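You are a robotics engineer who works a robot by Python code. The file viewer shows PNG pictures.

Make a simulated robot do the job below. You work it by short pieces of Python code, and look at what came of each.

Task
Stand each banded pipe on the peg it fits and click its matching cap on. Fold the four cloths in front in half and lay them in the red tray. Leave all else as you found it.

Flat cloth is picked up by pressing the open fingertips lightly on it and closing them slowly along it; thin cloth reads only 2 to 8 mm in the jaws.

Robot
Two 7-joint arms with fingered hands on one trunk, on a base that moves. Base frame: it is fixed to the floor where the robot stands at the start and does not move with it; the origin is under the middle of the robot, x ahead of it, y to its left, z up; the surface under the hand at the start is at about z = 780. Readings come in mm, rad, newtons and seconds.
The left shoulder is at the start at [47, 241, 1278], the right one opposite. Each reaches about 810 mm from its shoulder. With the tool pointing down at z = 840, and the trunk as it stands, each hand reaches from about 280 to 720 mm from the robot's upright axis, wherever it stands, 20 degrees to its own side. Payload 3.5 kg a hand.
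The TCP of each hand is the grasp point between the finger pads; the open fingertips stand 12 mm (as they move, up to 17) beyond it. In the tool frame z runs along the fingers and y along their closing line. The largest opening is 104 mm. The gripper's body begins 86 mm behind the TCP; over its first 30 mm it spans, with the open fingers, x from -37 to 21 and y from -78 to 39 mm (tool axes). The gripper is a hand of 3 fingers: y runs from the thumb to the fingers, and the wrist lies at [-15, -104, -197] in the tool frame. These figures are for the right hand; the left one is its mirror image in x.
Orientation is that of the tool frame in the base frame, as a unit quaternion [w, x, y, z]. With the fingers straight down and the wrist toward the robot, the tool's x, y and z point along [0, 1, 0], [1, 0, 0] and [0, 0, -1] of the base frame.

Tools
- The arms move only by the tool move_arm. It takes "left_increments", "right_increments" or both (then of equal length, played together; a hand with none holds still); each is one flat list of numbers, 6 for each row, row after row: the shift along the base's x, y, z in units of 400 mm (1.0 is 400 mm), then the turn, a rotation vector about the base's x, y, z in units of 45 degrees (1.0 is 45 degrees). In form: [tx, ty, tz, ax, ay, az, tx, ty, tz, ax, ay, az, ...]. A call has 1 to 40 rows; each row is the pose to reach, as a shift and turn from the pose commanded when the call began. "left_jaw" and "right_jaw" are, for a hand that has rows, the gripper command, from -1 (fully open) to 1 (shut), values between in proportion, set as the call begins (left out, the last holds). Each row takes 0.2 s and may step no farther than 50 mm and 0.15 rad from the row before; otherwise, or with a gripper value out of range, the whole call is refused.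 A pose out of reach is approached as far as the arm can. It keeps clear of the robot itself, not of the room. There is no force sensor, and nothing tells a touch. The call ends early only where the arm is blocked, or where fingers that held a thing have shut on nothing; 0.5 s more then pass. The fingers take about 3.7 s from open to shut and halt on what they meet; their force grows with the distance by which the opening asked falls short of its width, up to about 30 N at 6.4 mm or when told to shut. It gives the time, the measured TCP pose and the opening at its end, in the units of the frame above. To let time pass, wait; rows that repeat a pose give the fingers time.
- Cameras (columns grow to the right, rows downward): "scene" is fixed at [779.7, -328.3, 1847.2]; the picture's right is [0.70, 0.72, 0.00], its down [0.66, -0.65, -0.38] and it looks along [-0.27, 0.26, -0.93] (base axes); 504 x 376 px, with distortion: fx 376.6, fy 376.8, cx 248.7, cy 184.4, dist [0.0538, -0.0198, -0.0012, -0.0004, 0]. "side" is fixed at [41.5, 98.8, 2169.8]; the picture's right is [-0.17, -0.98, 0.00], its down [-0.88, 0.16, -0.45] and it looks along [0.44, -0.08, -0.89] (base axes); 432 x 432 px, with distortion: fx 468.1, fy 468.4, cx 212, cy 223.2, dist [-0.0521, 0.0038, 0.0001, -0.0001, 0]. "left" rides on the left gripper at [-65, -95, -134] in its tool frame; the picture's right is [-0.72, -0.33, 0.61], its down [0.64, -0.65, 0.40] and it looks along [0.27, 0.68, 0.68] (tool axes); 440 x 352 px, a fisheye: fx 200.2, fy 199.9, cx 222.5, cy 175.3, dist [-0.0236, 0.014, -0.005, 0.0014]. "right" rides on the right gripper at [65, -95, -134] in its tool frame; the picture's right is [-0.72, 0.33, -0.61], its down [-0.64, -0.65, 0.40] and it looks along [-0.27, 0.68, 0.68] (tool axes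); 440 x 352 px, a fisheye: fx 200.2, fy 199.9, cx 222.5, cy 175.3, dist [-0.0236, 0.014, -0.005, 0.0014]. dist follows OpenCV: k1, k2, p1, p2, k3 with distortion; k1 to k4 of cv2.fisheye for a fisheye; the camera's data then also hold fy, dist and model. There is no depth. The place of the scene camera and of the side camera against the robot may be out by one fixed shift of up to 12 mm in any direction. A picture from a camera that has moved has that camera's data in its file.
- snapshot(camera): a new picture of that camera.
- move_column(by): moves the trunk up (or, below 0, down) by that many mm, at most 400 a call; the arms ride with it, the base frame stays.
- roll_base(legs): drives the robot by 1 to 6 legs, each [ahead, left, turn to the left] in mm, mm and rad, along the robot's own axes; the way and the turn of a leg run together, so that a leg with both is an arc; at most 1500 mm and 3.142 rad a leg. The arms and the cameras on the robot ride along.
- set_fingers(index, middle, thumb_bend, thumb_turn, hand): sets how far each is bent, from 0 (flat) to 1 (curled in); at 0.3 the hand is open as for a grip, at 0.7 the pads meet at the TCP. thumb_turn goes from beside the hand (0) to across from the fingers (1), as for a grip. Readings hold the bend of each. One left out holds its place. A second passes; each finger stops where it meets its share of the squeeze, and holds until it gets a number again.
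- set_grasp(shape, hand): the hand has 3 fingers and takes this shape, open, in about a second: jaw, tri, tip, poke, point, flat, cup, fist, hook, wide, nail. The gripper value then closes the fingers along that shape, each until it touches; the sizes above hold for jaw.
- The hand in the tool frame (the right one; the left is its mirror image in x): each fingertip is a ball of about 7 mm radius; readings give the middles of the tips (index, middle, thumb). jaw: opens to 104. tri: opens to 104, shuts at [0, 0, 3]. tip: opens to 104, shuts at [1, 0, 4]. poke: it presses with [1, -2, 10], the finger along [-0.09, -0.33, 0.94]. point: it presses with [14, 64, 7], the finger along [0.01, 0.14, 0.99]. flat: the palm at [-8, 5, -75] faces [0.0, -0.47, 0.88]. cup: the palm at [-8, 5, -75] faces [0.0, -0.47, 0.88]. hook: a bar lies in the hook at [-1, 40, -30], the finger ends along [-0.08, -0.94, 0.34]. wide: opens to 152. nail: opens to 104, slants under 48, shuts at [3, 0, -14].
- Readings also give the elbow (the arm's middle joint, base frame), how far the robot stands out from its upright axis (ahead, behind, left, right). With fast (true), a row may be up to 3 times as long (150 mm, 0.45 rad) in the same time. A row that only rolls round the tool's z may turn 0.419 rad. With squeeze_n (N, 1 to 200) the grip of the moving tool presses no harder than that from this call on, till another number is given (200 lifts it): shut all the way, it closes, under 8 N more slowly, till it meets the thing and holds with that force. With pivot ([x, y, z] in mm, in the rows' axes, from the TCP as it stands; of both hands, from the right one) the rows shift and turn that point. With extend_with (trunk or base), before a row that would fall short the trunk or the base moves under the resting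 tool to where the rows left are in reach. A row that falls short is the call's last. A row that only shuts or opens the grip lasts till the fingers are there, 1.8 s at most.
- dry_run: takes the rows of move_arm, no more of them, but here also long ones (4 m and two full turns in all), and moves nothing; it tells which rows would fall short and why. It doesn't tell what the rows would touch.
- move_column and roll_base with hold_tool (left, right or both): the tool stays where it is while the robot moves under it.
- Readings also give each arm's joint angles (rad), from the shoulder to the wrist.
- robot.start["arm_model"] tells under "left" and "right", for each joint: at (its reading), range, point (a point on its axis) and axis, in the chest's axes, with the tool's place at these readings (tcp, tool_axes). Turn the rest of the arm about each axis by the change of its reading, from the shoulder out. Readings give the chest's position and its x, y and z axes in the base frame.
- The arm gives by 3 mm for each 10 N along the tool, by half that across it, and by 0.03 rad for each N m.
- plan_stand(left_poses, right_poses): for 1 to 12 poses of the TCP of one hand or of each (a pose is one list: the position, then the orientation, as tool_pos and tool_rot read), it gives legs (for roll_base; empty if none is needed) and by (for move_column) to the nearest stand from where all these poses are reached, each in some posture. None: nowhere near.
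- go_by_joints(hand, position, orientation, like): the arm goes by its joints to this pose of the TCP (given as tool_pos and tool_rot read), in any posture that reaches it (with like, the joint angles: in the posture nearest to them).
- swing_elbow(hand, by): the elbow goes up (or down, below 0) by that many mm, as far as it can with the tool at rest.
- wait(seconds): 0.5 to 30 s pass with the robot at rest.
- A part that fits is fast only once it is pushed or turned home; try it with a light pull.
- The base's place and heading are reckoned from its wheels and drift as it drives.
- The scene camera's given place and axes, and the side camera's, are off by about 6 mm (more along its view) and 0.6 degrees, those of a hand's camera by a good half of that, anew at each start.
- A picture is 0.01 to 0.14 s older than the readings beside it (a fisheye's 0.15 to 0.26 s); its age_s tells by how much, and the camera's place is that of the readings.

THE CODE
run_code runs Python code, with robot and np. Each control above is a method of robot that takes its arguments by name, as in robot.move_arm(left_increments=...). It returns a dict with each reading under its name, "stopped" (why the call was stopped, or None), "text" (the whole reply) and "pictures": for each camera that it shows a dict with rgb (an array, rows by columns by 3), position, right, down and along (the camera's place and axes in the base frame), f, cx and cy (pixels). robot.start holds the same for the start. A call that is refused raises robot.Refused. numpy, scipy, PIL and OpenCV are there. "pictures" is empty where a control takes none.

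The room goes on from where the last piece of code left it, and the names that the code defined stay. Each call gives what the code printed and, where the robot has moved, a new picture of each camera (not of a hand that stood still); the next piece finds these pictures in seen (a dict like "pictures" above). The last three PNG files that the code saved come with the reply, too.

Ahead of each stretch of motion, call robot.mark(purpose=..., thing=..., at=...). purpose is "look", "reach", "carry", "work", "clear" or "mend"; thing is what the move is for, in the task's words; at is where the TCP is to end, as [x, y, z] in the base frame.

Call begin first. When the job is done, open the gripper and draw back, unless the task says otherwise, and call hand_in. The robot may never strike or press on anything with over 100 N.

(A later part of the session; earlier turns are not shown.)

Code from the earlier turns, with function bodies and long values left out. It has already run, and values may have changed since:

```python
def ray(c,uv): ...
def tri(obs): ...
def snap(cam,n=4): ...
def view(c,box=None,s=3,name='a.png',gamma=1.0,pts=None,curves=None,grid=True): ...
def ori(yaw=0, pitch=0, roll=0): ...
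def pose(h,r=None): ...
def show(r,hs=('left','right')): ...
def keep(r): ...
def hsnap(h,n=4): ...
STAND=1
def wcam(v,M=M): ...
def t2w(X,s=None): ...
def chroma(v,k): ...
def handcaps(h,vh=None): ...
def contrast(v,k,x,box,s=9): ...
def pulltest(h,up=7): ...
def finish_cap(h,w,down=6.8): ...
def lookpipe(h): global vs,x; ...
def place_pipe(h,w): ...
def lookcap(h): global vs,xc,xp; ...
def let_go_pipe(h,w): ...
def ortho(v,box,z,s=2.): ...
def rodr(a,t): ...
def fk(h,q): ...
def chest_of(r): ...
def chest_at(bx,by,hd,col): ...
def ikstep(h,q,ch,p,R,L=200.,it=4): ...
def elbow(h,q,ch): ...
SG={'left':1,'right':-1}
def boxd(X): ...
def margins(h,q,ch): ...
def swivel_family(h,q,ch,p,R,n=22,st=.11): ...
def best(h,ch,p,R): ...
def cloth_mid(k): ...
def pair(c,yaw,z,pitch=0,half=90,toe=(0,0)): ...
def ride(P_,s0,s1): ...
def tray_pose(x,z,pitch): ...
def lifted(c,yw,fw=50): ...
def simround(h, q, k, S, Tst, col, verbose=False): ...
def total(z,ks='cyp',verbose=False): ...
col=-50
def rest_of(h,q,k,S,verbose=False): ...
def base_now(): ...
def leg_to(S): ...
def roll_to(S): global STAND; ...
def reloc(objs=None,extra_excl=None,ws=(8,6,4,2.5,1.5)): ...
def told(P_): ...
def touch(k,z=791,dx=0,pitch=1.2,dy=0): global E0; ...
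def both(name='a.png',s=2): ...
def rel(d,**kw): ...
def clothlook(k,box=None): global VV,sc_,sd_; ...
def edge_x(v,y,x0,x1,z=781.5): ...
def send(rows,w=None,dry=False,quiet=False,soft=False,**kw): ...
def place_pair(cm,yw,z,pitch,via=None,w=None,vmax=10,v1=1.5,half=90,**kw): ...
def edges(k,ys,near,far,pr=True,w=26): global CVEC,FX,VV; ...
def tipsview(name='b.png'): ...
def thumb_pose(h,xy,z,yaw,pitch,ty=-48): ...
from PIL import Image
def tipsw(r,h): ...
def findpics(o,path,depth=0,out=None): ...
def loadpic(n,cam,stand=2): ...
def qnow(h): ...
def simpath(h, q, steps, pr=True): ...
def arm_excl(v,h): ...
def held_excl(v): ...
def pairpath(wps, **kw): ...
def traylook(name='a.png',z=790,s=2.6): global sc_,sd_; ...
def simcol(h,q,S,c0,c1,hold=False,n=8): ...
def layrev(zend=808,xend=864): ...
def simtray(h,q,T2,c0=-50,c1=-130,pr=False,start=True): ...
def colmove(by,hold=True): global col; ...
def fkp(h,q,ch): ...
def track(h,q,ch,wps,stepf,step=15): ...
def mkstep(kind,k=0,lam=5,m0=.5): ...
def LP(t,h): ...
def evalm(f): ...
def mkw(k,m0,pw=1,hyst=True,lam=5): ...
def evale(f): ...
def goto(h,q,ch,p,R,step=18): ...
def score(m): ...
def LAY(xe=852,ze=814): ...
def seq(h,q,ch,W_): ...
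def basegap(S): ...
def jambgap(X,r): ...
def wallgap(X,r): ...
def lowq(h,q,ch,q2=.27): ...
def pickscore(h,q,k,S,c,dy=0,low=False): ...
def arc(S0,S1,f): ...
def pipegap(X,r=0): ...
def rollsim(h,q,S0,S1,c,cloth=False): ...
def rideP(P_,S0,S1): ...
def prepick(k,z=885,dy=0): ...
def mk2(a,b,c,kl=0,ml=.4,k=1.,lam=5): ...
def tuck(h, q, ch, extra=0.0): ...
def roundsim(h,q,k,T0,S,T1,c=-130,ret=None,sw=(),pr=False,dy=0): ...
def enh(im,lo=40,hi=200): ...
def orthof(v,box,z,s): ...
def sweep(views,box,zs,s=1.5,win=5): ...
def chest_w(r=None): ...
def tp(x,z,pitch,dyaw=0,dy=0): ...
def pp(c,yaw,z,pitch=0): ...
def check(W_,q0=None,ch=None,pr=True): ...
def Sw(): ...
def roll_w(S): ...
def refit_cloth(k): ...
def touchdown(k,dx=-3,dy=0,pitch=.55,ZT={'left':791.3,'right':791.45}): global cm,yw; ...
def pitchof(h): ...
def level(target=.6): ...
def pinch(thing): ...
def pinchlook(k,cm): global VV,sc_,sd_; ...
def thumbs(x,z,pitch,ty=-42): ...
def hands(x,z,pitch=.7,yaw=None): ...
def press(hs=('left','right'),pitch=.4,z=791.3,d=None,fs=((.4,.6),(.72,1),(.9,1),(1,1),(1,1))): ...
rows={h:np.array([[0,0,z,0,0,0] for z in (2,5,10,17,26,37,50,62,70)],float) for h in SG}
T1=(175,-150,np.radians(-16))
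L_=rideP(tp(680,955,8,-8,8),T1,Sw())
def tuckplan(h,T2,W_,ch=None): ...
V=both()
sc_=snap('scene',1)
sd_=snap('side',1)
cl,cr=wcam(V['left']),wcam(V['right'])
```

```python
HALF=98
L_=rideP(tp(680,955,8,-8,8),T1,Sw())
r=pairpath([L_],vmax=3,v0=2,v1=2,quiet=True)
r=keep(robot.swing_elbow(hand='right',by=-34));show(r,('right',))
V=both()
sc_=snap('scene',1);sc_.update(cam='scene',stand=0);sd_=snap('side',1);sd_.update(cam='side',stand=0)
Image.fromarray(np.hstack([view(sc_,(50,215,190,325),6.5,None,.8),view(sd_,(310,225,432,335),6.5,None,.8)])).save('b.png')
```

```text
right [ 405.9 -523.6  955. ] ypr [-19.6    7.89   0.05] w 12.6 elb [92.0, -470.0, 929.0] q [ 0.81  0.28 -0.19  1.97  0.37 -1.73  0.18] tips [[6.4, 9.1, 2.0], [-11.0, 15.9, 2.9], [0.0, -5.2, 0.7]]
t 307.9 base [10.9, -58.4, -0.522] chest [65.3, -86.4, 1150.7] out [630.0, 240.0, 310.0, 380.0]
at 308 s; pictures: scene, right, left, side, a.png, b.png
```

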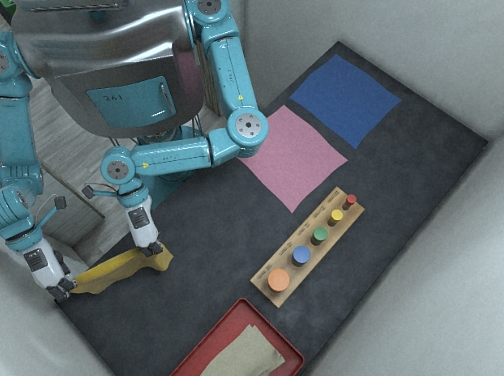

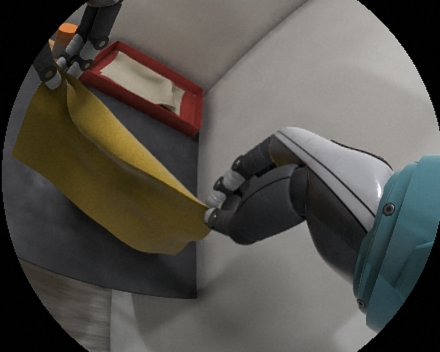

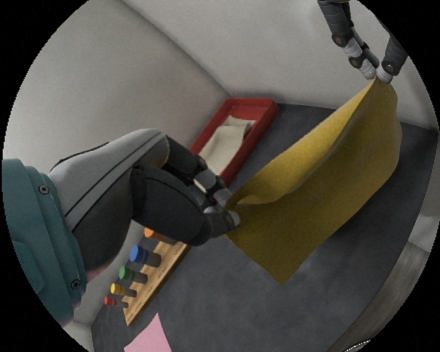

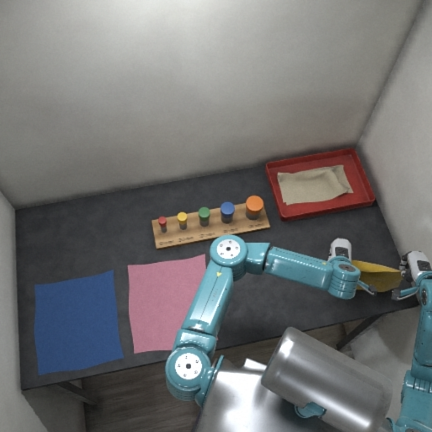

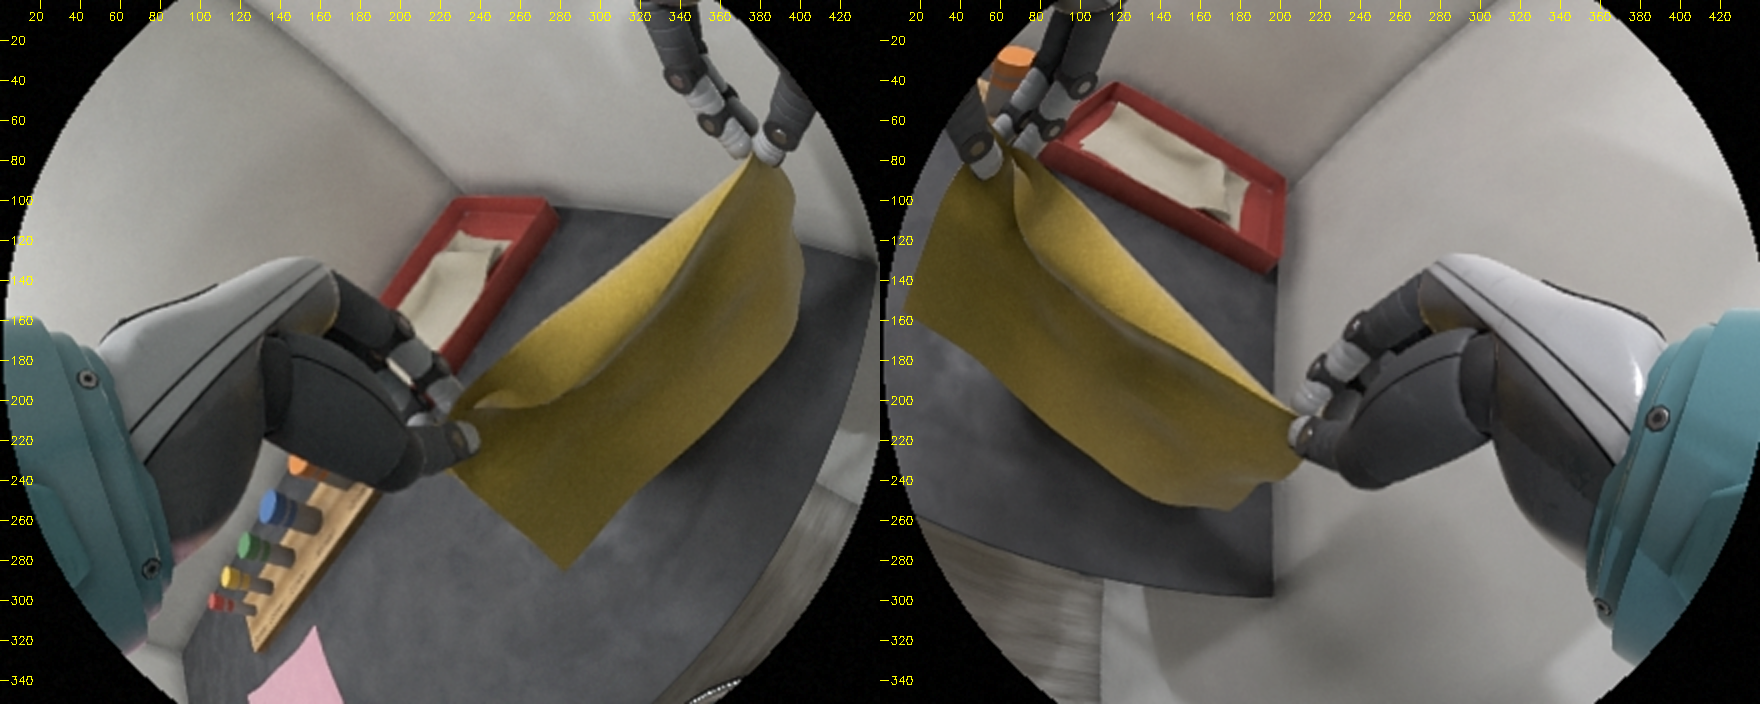

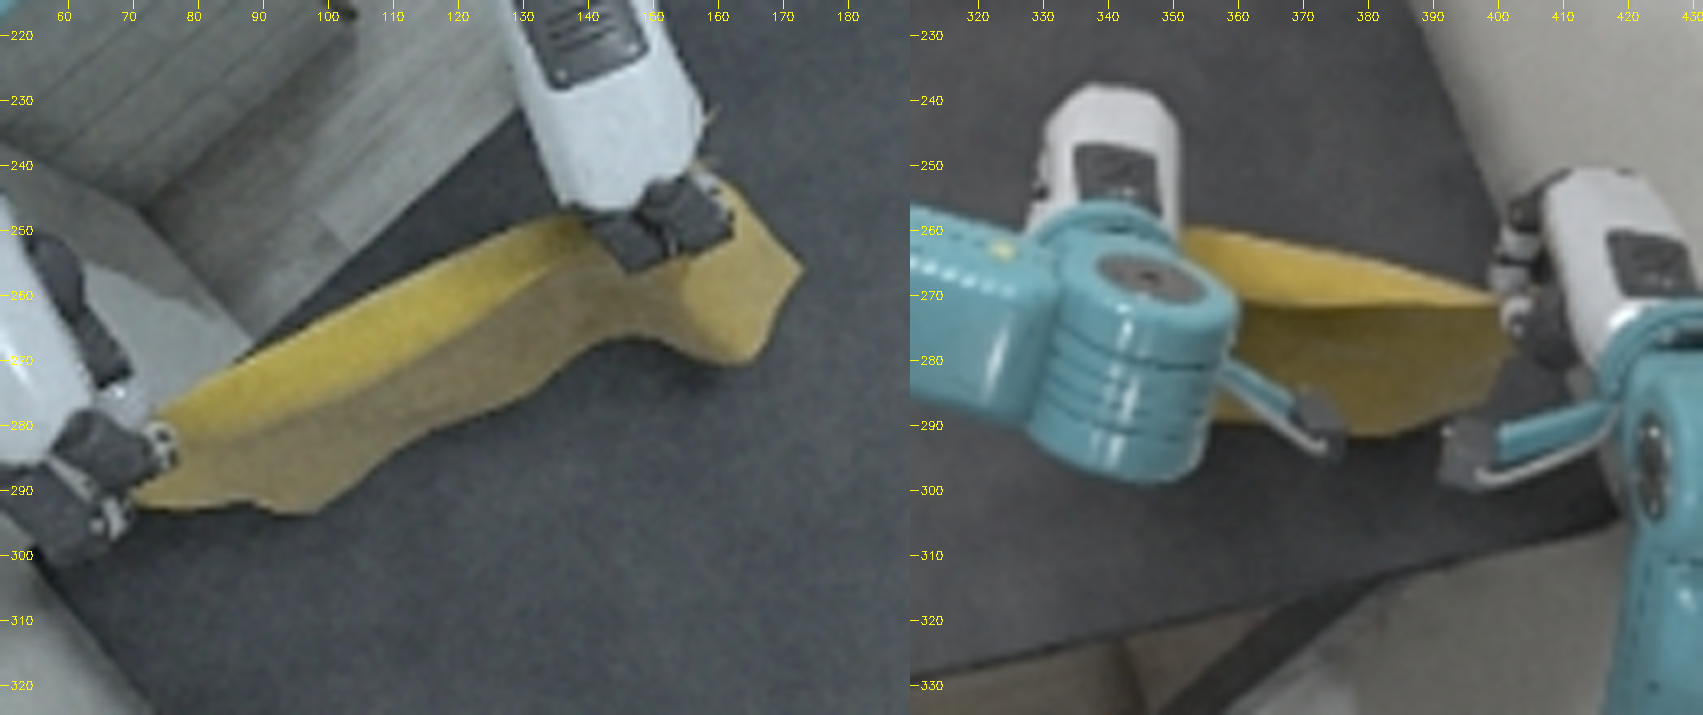

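```python
import inspect
print(T1,col,HALF,Sw())
```

```text
(175, -150, np.float64(-0.2792526803190927)) -130 98 (10.019149427857702, -55.37072258155271, -0.5311500581475228)
at 308 s; pictures: none, as the robot has not moved
```

```python
for h in SG:
    s,m=rollsim(h,qnow(h),Sw(),T1,col,True);print(h,round(s,1),{k:round(float(v),1) for k,v in m.items()},qnow(h).round(2))
chT=chest_at(*T1,col)
for xe,ze in((849,818),):
    print(check(LAY(xe,ze),None,chT)[0])
```

```text
left 55.8 {'wall': 281.0, 'body': 140.9, 'joint': 0.2, 'q2': 0.1, 'q4': 1.7, 'ez': 256.3, 'pipe': 238.6, 'hand': 164.7, 'base': 177.3} [ 1.59  0.13 -1.44  1.72  0.64 -1.79  1.6 ]
right 16.0 {'wall': 21.0, 'body': 162.5, 'joint': 0.3, 'q2': 0.3, 'q4': 2.0, 'ez': 82.7, 'pipe': 228.3, 'hand': 42.7, 'base': 194.7} [ 0.81  0.28 -0.19  1.97  0.37 -1.73  0.18]
  chk left 32 {'wall': 250.93, 'body': 145.21, 'joint': 0.38, 'q2': -0.02, 'q4': 0.92, 'ez': 211.18} q [ 1.45 -0.02 -1.63  0.92  0.48 -1.22  1.56]
  chk right 17 {'wall': 22.05, 'body': 160.63, 'joint': 0.28, 'q2': 0.29, 'q4': 2.0, 'ez': 78.83} q [ 1.1   0.1  -0.38  0.8   0.49 -0.83 -0.17]
17.04567213159538
at 308 s; pictures: none, as the robot has not moved
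```

```python
P_=told(tp(680,955,8,-8,8)['right'])
robot.mark(purpose='carry',thing='yellow cloth',at=[float(x) for x in P_[0]])
r=roll_w(T1)
print(Sw())
out=reloc(['board','Kp','Kb'],held_excl)
print(Sw(),[ (h,t2w(pose(h)[0]).round(1)) for h in SG])
for h in SG: print(h,margins(h,qnow(h),chest_w()))
```

```text
leg [189.43 -21.99   0.25]
left [ 698.7 -319.4  954.1] ypr [-6.09  7.71  0.  ] w 5.4 elb [620.0, -17.0, 1102.0] q [ 1.58  0.13 -1.44  1.72  0.64 -1.79  1.6 ] tips [[-6.2, 11.8, 3.0], [10.8, 1.0, 4.7], [-0.9, -9.9, 2.2]]
right [ 677.9 -513.9  954.9] ypr [-5.93  7.96 -0.08] w 12.6 elb [359.0, -536.0, 929.0] q [ 0.81  0.28 -0.19  1.97  0.37 -1.73  0.18] tips [[6.4, 9.1, 2.0], [-11.0, 15.9, 2.9], [0.0, -5.2, 0.7]]
t 309.8 base [182.4, -150.1, -0.286] chest [243.6, -169.5, 1150.6] out [630.0, 240.0, 310.0, 380.0]
(180.67461752573058, -148.63299366850353, -0.29303374270295984)
median res px [0.01, 0.01]
median res px [0.03, 0.0]
drift [-3.04  3.61 -0.64] [0.94 0.96 0.  ] [array([-0.  ,  0.02,  0.  ]), array([-0., -0., -0.])]
(179.26244943788794, -146.16408112490703, -0.284538579094361) [('left', array([ 695.5, -315.8,  954.1])), ('right', array([ 674.5, -510.3,  954.9]))]
left {'wall': np.float64(272.1499545076974), 'body': np.float64(140.93661458827646), 'joint': np.float64(0.21813000000000016), 'q2': np.float64(0.131), 'q4': np.float64(1.721), 'ez': np.float64(256.6917041310189)}
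right {'wall': np.float64(23.011554435881706), 'body': np.float64(162.4821076597845), 'joint': np.float64(0.2791300000000001), 'q2': np.float64(0.283), 'q4': np.float64(1.974), 'ez': np.float64(83.58742002115719)}
at 312 s; pictures: scene, right, left, side, a.png
```

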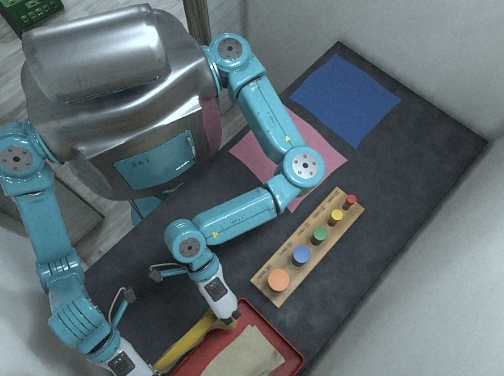

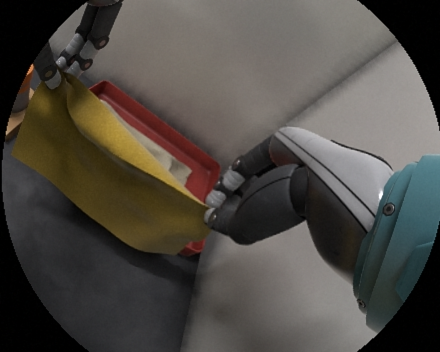

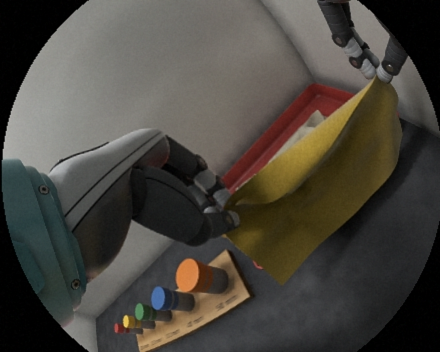

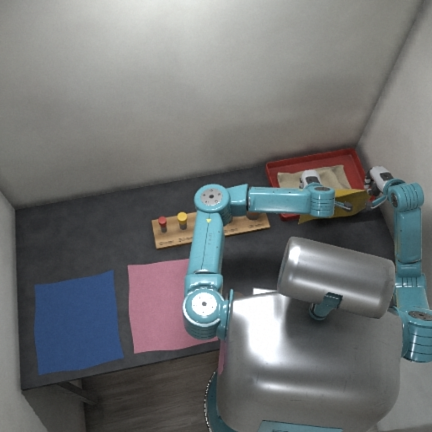

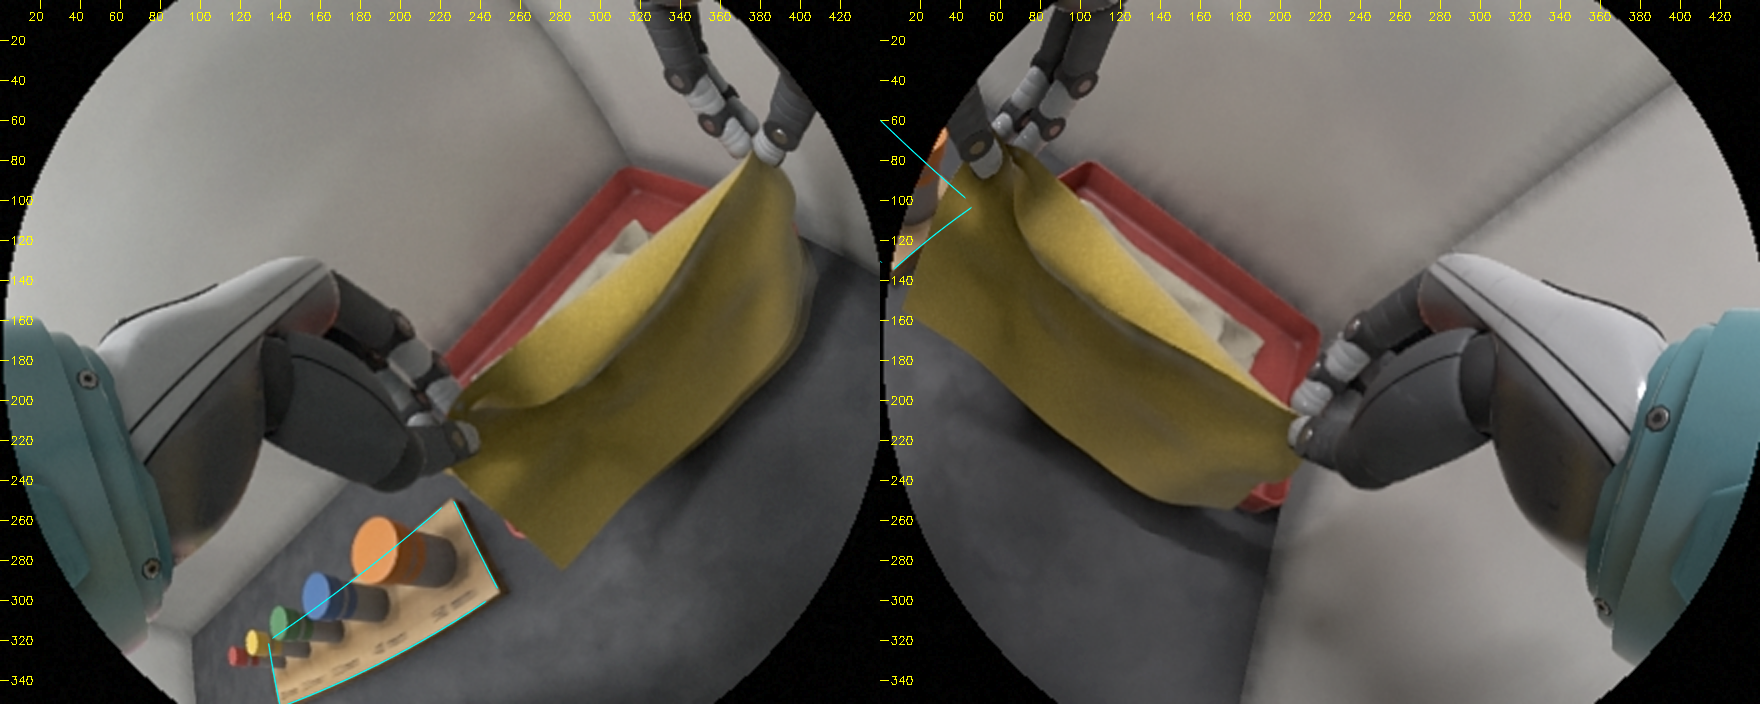

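```python
VL,VR=out['left'],out['right']
Image.fromarray(np.hstack([view(VL,(200,60,420,300),4,None,.8),view(VR,(0,50,230,290),4,None,.8)])).save('a.png')
```

```text
at 312 s; pictures: a.png
```

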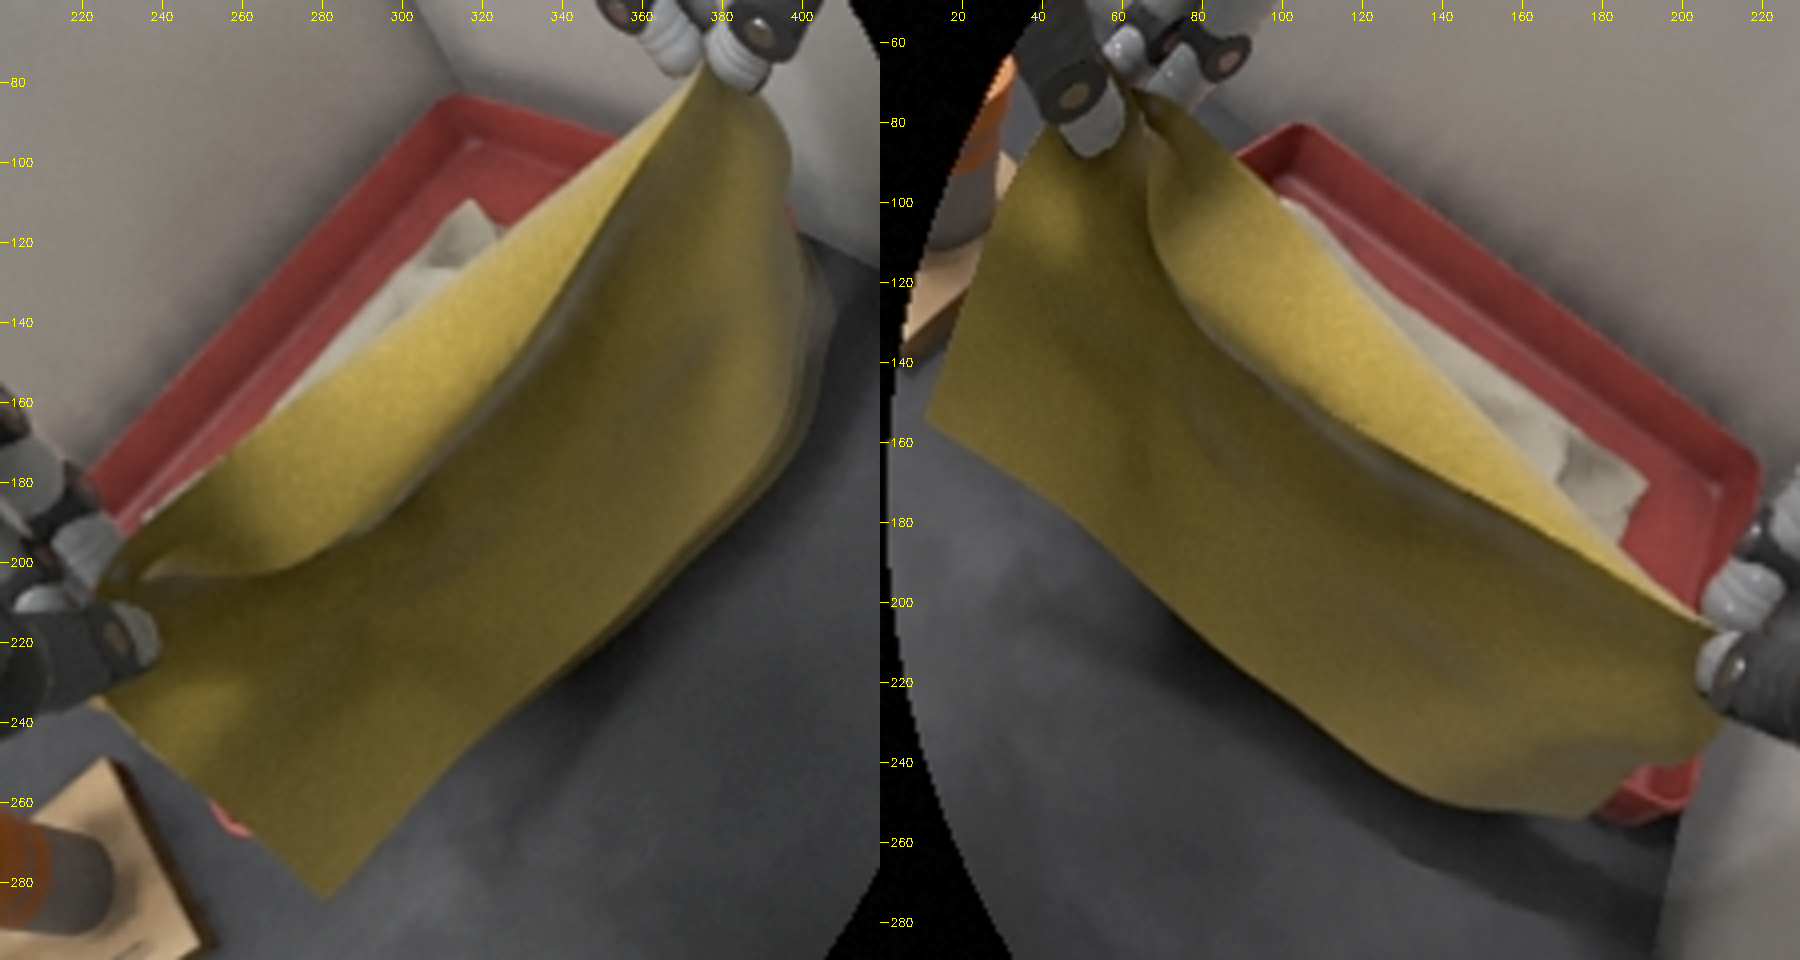

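```python
cL,cR=wcam(VL),wcam(VR)
print(tri([(cL,(281,285)),(cR,(11,154))]))
print('rim far right',tri([(cL,(312,83)),(cR,(219,166))]))
sc_=snap('scene',3);sc_.update(cam='scene',stand=0);sd_=snap('side',3);sd_.update(cam='side',stand=0)
Image.fromarray(np.hstack([view(sc_,(130,286,260,376),7,None,.7),view(sd_,(270,150,400,240),7,None,.7)])).save('a.png')
```

```text
[ 642.55 -291.87  858.04]
rim far right [ 910.49 -573.32  824.49]
at 312 s; pictures: a.png
```

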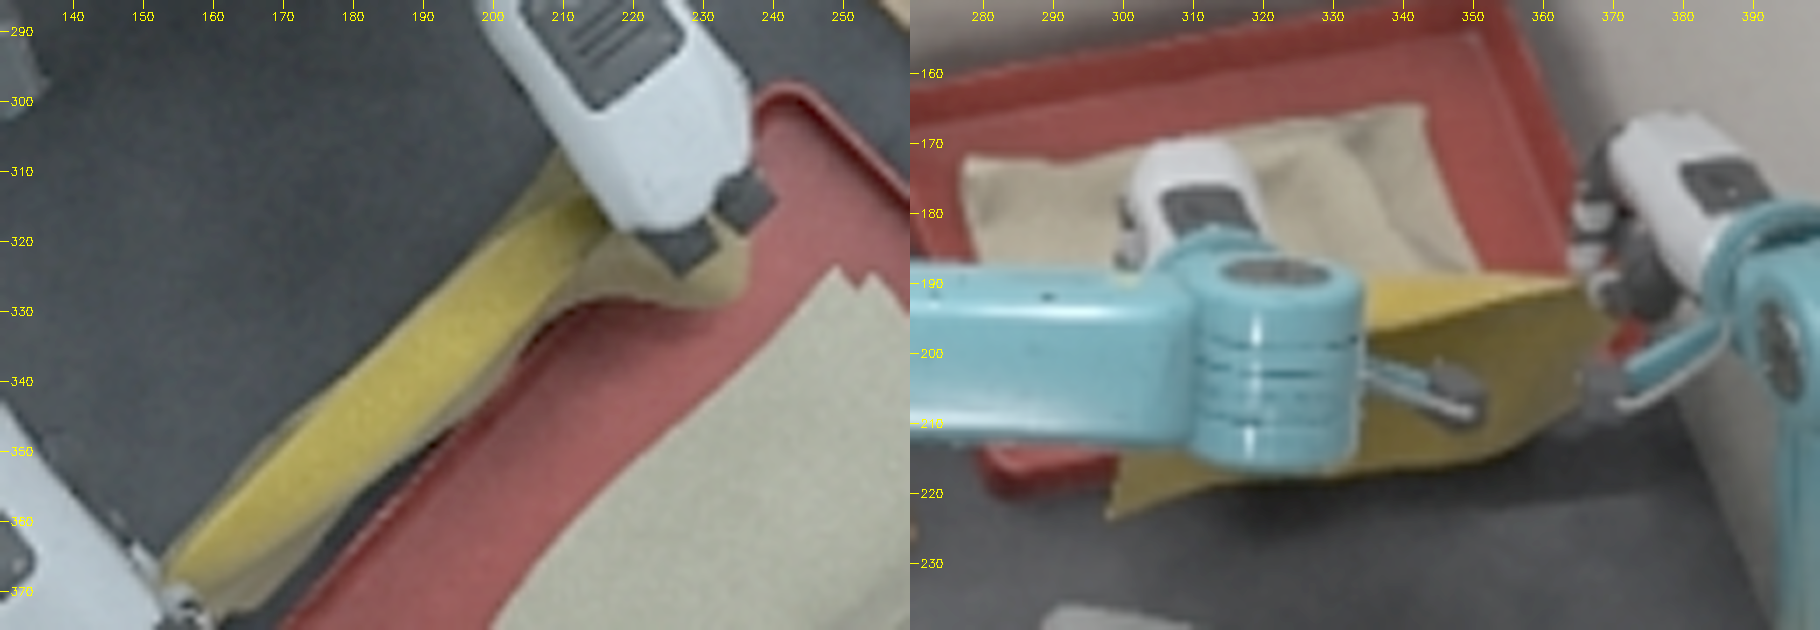

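```python
cS=wcam(sc_);pl=t2w(pose('left')[0]);prr=t2w(pose('right')[0])
for uv,p0 in(((235,329),pl),((236,321),pl),((212,329),pl),((190,352),(pl+prr)/2),((166,372),prr)):
    d=ray(cS,uv)[0];print(uv,[ (lambda X:(X.round(0).tolist(),round(np.linalg.norm(X-p0))))(cS['position']+d*(z-cS['position'][2])/d[2]) for z in(825,840,855,870)])
for uv in((238,298),(215,327),(172,374)):
    d=ray(cS,uv)[0];print('rim',cS['position']+d*(816-cS['position'][2])/d[2])
print([{h:P_[h][0].round(0) for h in SG} for P_ in LAY(849,818)])
```

```text
(235, 329) [([738.0, -328.0, 825.0], 137), ([739.0, -328.0, 840.0], 123), ([739.0, -328.0, 855.0], 109), ([740.0, -328.0, 870.0], 96)]
(236, 321) [([726.0, -313.0, 825.0], 133), ([727.0, -314.0, 840.0], 118), ([728.0, -314.0, 855.0], 104), ([729.0, -314.0, 870.0], 91)]
(212, 329) [([698.0, -369.0, 825.0], 140), ([699.0, -369.0, 840.0], 126), ([700.0, -368.0, 855.0], 112), ([701.0, -367.0, 870.0], 99)]
(190, 352) [([698.0, -443.0, 825.0], 133), ([700.0, -441.0, 840.0], 119), ([701.0, -439.0, 855.0], 104), ([702.0, -437.0, 870.0], 90)]
(166, 372) [([691.0, -512.0, 825.0], 131), ([692.0, -509.0, 840.0], 116), ([693.0, -506.0, 855.0], 102), ([695.0, -503.0, 870.0], 88)]
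rim [ 689.15 -270.96  816.  ]
rim [ 698.83 -361.16  816.  ]
rim [ 703.38 -505.86  816.  ]
[{'left': array([ 690., -311.,  950.]), 'right': array([ 670., -506.,  950.])}, {'left': array([ 694., -314.,  923.]), 'right': array([ 682., -509.,  923.])}, {'left': array([ 733., -317.,  895.]), 'right': array([ 737., -513.,  895.])}, {'left': array([ 786., -315.,  857.]), 'right': array([ 794., -511.,  857.])}, {'left': array([ 818., -314.,  835.]), 'right': array([ 826., -509.,  835.])}, {'left': array([ 845., -313.,  818.]), 'right': array([ 853., -508.,  818.])}]
at 312 s; pictures: none, as the robot has not moved
```

```python
def PD(l,r_,yl,yr,pl_,pr_): return {'left':(np.array(l,float),ori(yl,pl_)),'right':(np.array(r_,float),ori(yr,pr_))}
W_=[PD((657,-314,938),(672,-509,945),0,-4,6,8),PD((632,-315,908),(673,-508,921),4,-3,4,7),PD((666,-315,898),(692,-510,910),4,-1,6,8),
    PD((733,-317,888),(737,-513,892),2,1,9,10),tp(765,873,10.5)]
s,q_=check(W_+LAY(849,818)[3:]);print(s)
if s>10:
    robot.mark(purpose='carry',thing='yellow cloth',at=[float(x) for x in told(tp(849,818,12)['right'])[0]])
    r=pairpath(W_,vmax=15,v0=8,v1=6,blend=14)
    traylook('a.png')
```

```text
chk left 11 {'wall': 252.97, 'body': 113.45, 'joint': 0.07, 'q2': 0.02, 'q4': 1.75, 'ez': 241.69} q [ 1.5  -0.03 -1.74  0.93  0.57 -1.19  1.62]
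  chk right 16 {'wall': 21.35, 'body': 162.12, 'joint': 0.31, 'q2': 0.3, 'q4': 1.98, 'ez': 78.58} q [ 1.1   0.1  -0.38  0.8   0.49 -0.83 -0.18]
10.968930465227253
left [ 763.7 -319.1  874.2] ypr [ 2.14 10.46 -0.28] w 5.6 elb [616.0, -34.0, 1104.0] q [ 1.62  0.07 -1.73  1.41  0.64 -1.52  1.79] tips [[-6.2, 11.8, 3.0], [10.8, 1.0, 4.7], [-0.9, -9.9, 2.2]]
right [ 771.2 -515.5  873.7] ypr [ 2.13 10.55 -0.2 ] w 12.6 elb [378.0, -519.0, 935.0] q [ 0.85  0.22 -0.26  1.48  0.42 -1.26 -0.05] tips [[6.4, 9.1, 2.0], [-11.0, 15.9, 2.9], [0.0, -5.2, 0.7]]
t 316.1 base [180.9, -153.3, -0.28] chest [243.3, -169.6, 1151.6] out [720.0, 240.0, 300.0, 360.0]
  err left [-0.78  0.23  1.2 ] [-0.27  0.03 -0.15]
  err right [-0.93 -0.32  0.7 ] [-0.19 -0.05 -0.14]
at 316 s; pictures: scene, right, left, side, a.png
```

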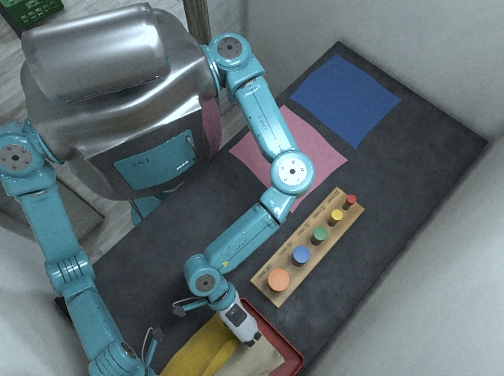

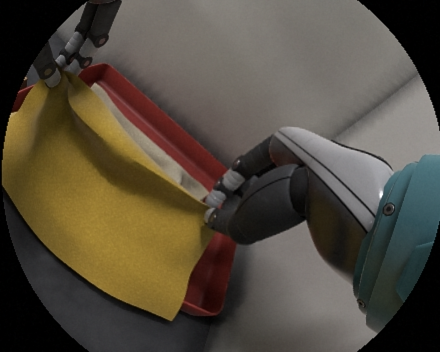

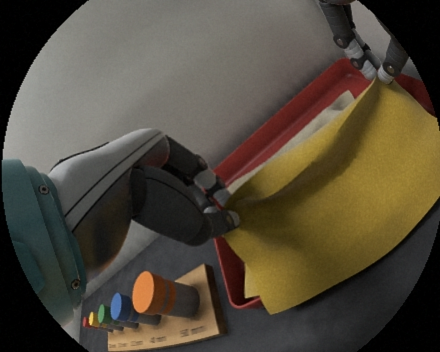

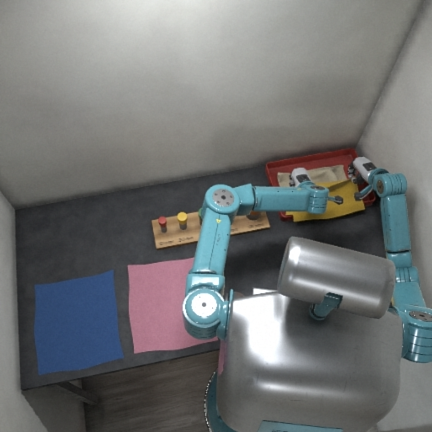

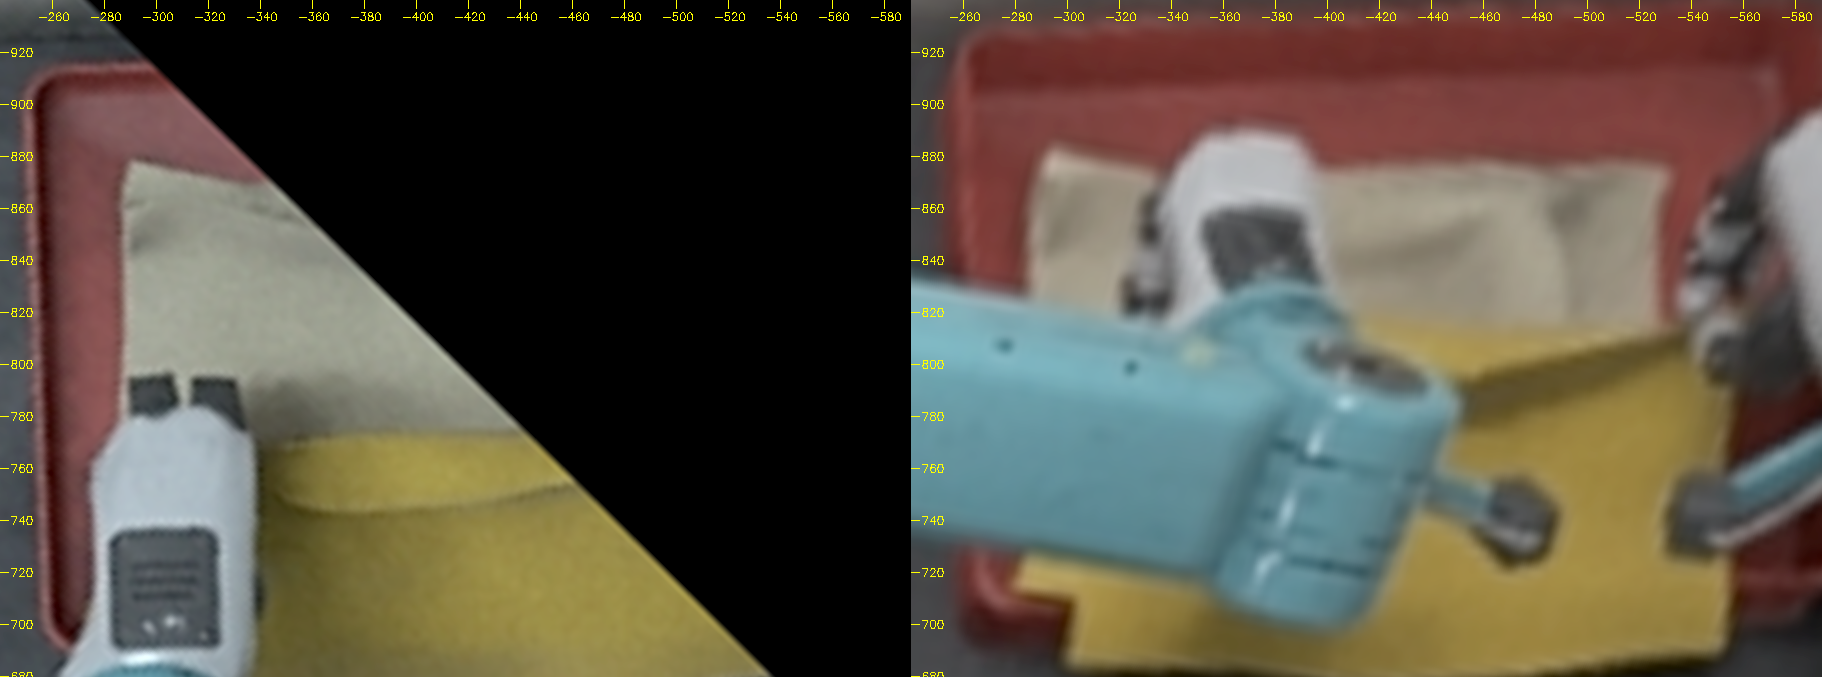

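```python
VL,VR=hsnap('left',3),hsnap('right',3)
Image.fromarray(np.hstack([view(VL,(200,60,440,330),3.5,None,.8),view(VR,(0,60,240,330),3.5,None,.8)])).save('a.png')
Image.fromarray(view(sd_,(270,150,400,240),9,None,.8)).save('b.png')
```

```text
at 316 s; pictures: a.png, b.png
```

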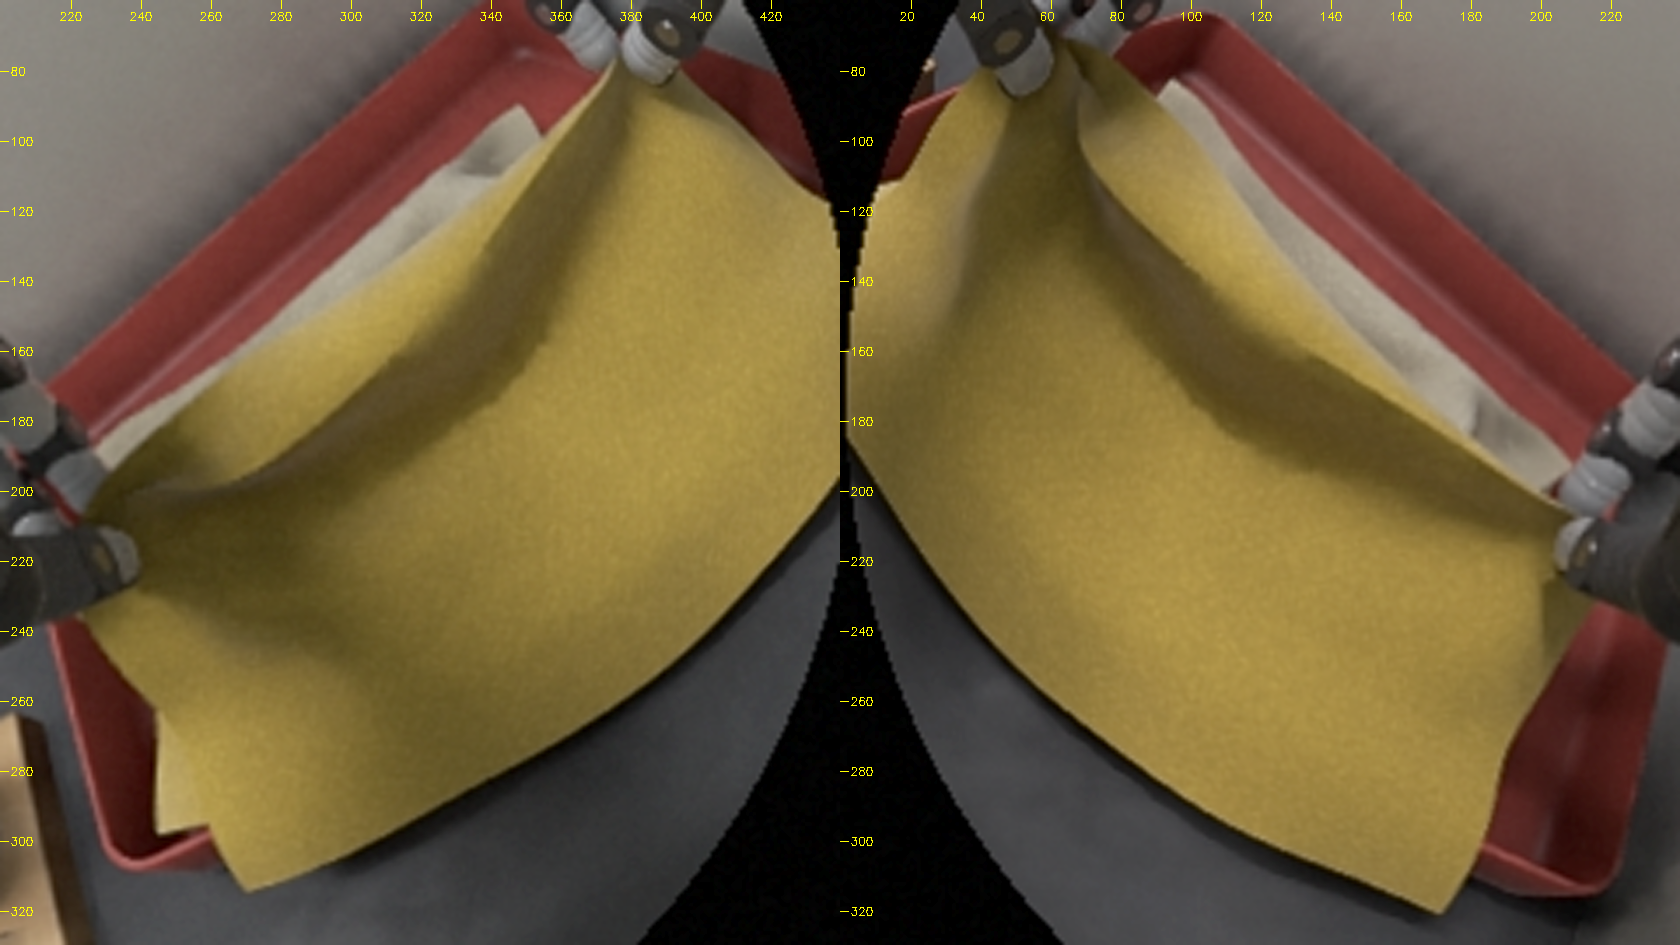

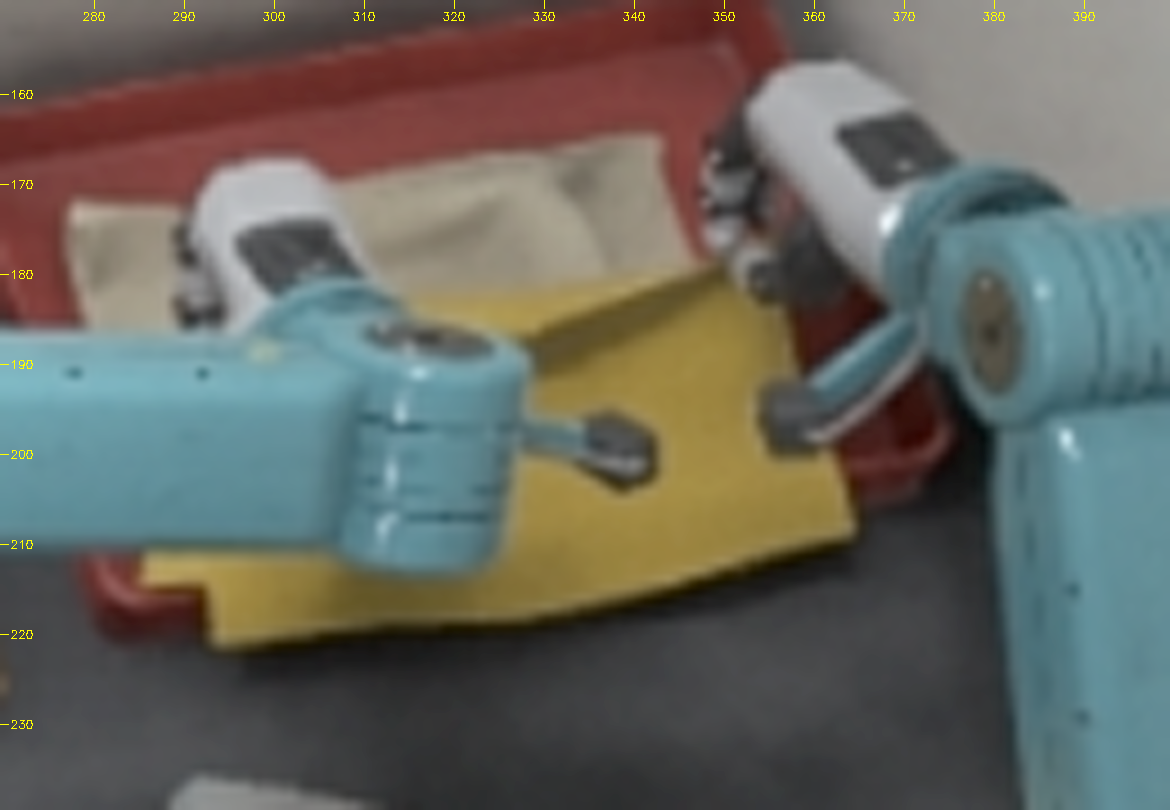

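```python
VL.update(cam='left',stand=STAND);VR.update(cam='right',stand=STAND)
cL,cR,cD=wcam(VL),wcam(VR),wcam(sd_)
print('top L',tri([(cL,(271,314)),(cD,(293.3,221.5))]))
print('bot L',tri([(cL,(245,298)),(cD,(285,214.3))]))
print('top R',tri([(cR,(172,321)),(cD,(364.6,209))]))
print([t2w(pose(h)[0]).round(0) for h in SG])
```

```text
top L [ 675.03 -294.07  809.38]
bot L [ 702.59 -272.66  812.8 ]
top R [ 681.59 -545.14  806.17]
[array([ 760., -316.,  874.]), array([ 768., -512.,  874.])]
at 316 s; pictures: none, as the robot has not moved
```

```python
r=pairpath([tp(792,856,11),tp(824,835,12),tp(850,819,12)],vmax=14,v0=7,v1=3,blend=14)
traylook('a.png')
VL,VR=hsnap('left',3),hsnap('right',3)
Image.fromarray(np.hstack([view(VL,(180,40,440,330),3.3,None,.8),view(VR,(0,40,260,330),3.3,None,.8)])).save('b.png')
```

```text
left [ 848.7 -315.7  819.7] ypr [ 2.3  11.93 -0.16] w 5.6 elb [600.0, -59.0, 1071.0] q [ 1.51 -0.02 -1.76  0.93  0.58 -1.19  1.63] tips [[-6.2, 11.8, 3.0], [10.8, 1.0, 4.7], [-0.9, -9.9, 2.2]]
right [ 855.9 -511.4  819.8] ypr [ 2.19 11.85  0.1 ] w 12.6 elb [436.0, -501.0, 989.0] q [ 1.11  0.12 -0.42  0.81  0.52 -0.83 -0.15] tips [[6.1, 9.0, 3.3], [-11.0, 15.9, 2.9], [0.0, -5.2, 0.7]]
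t 318.3 base [180.9, -153.3, -0.282] chest [243.8, -169.8, 1150.6] out [800.0, 240.0, 300.0, 330.0]
  err left [-0.78  0.31  0.7 ] [-0.16  0.06  0.03]
  err right [-1.23  0.46  0.8 ] [ 0.09  0.15 -0.03]
at 318 s; pictures: scene, right, left, side, a.png, b.png
```

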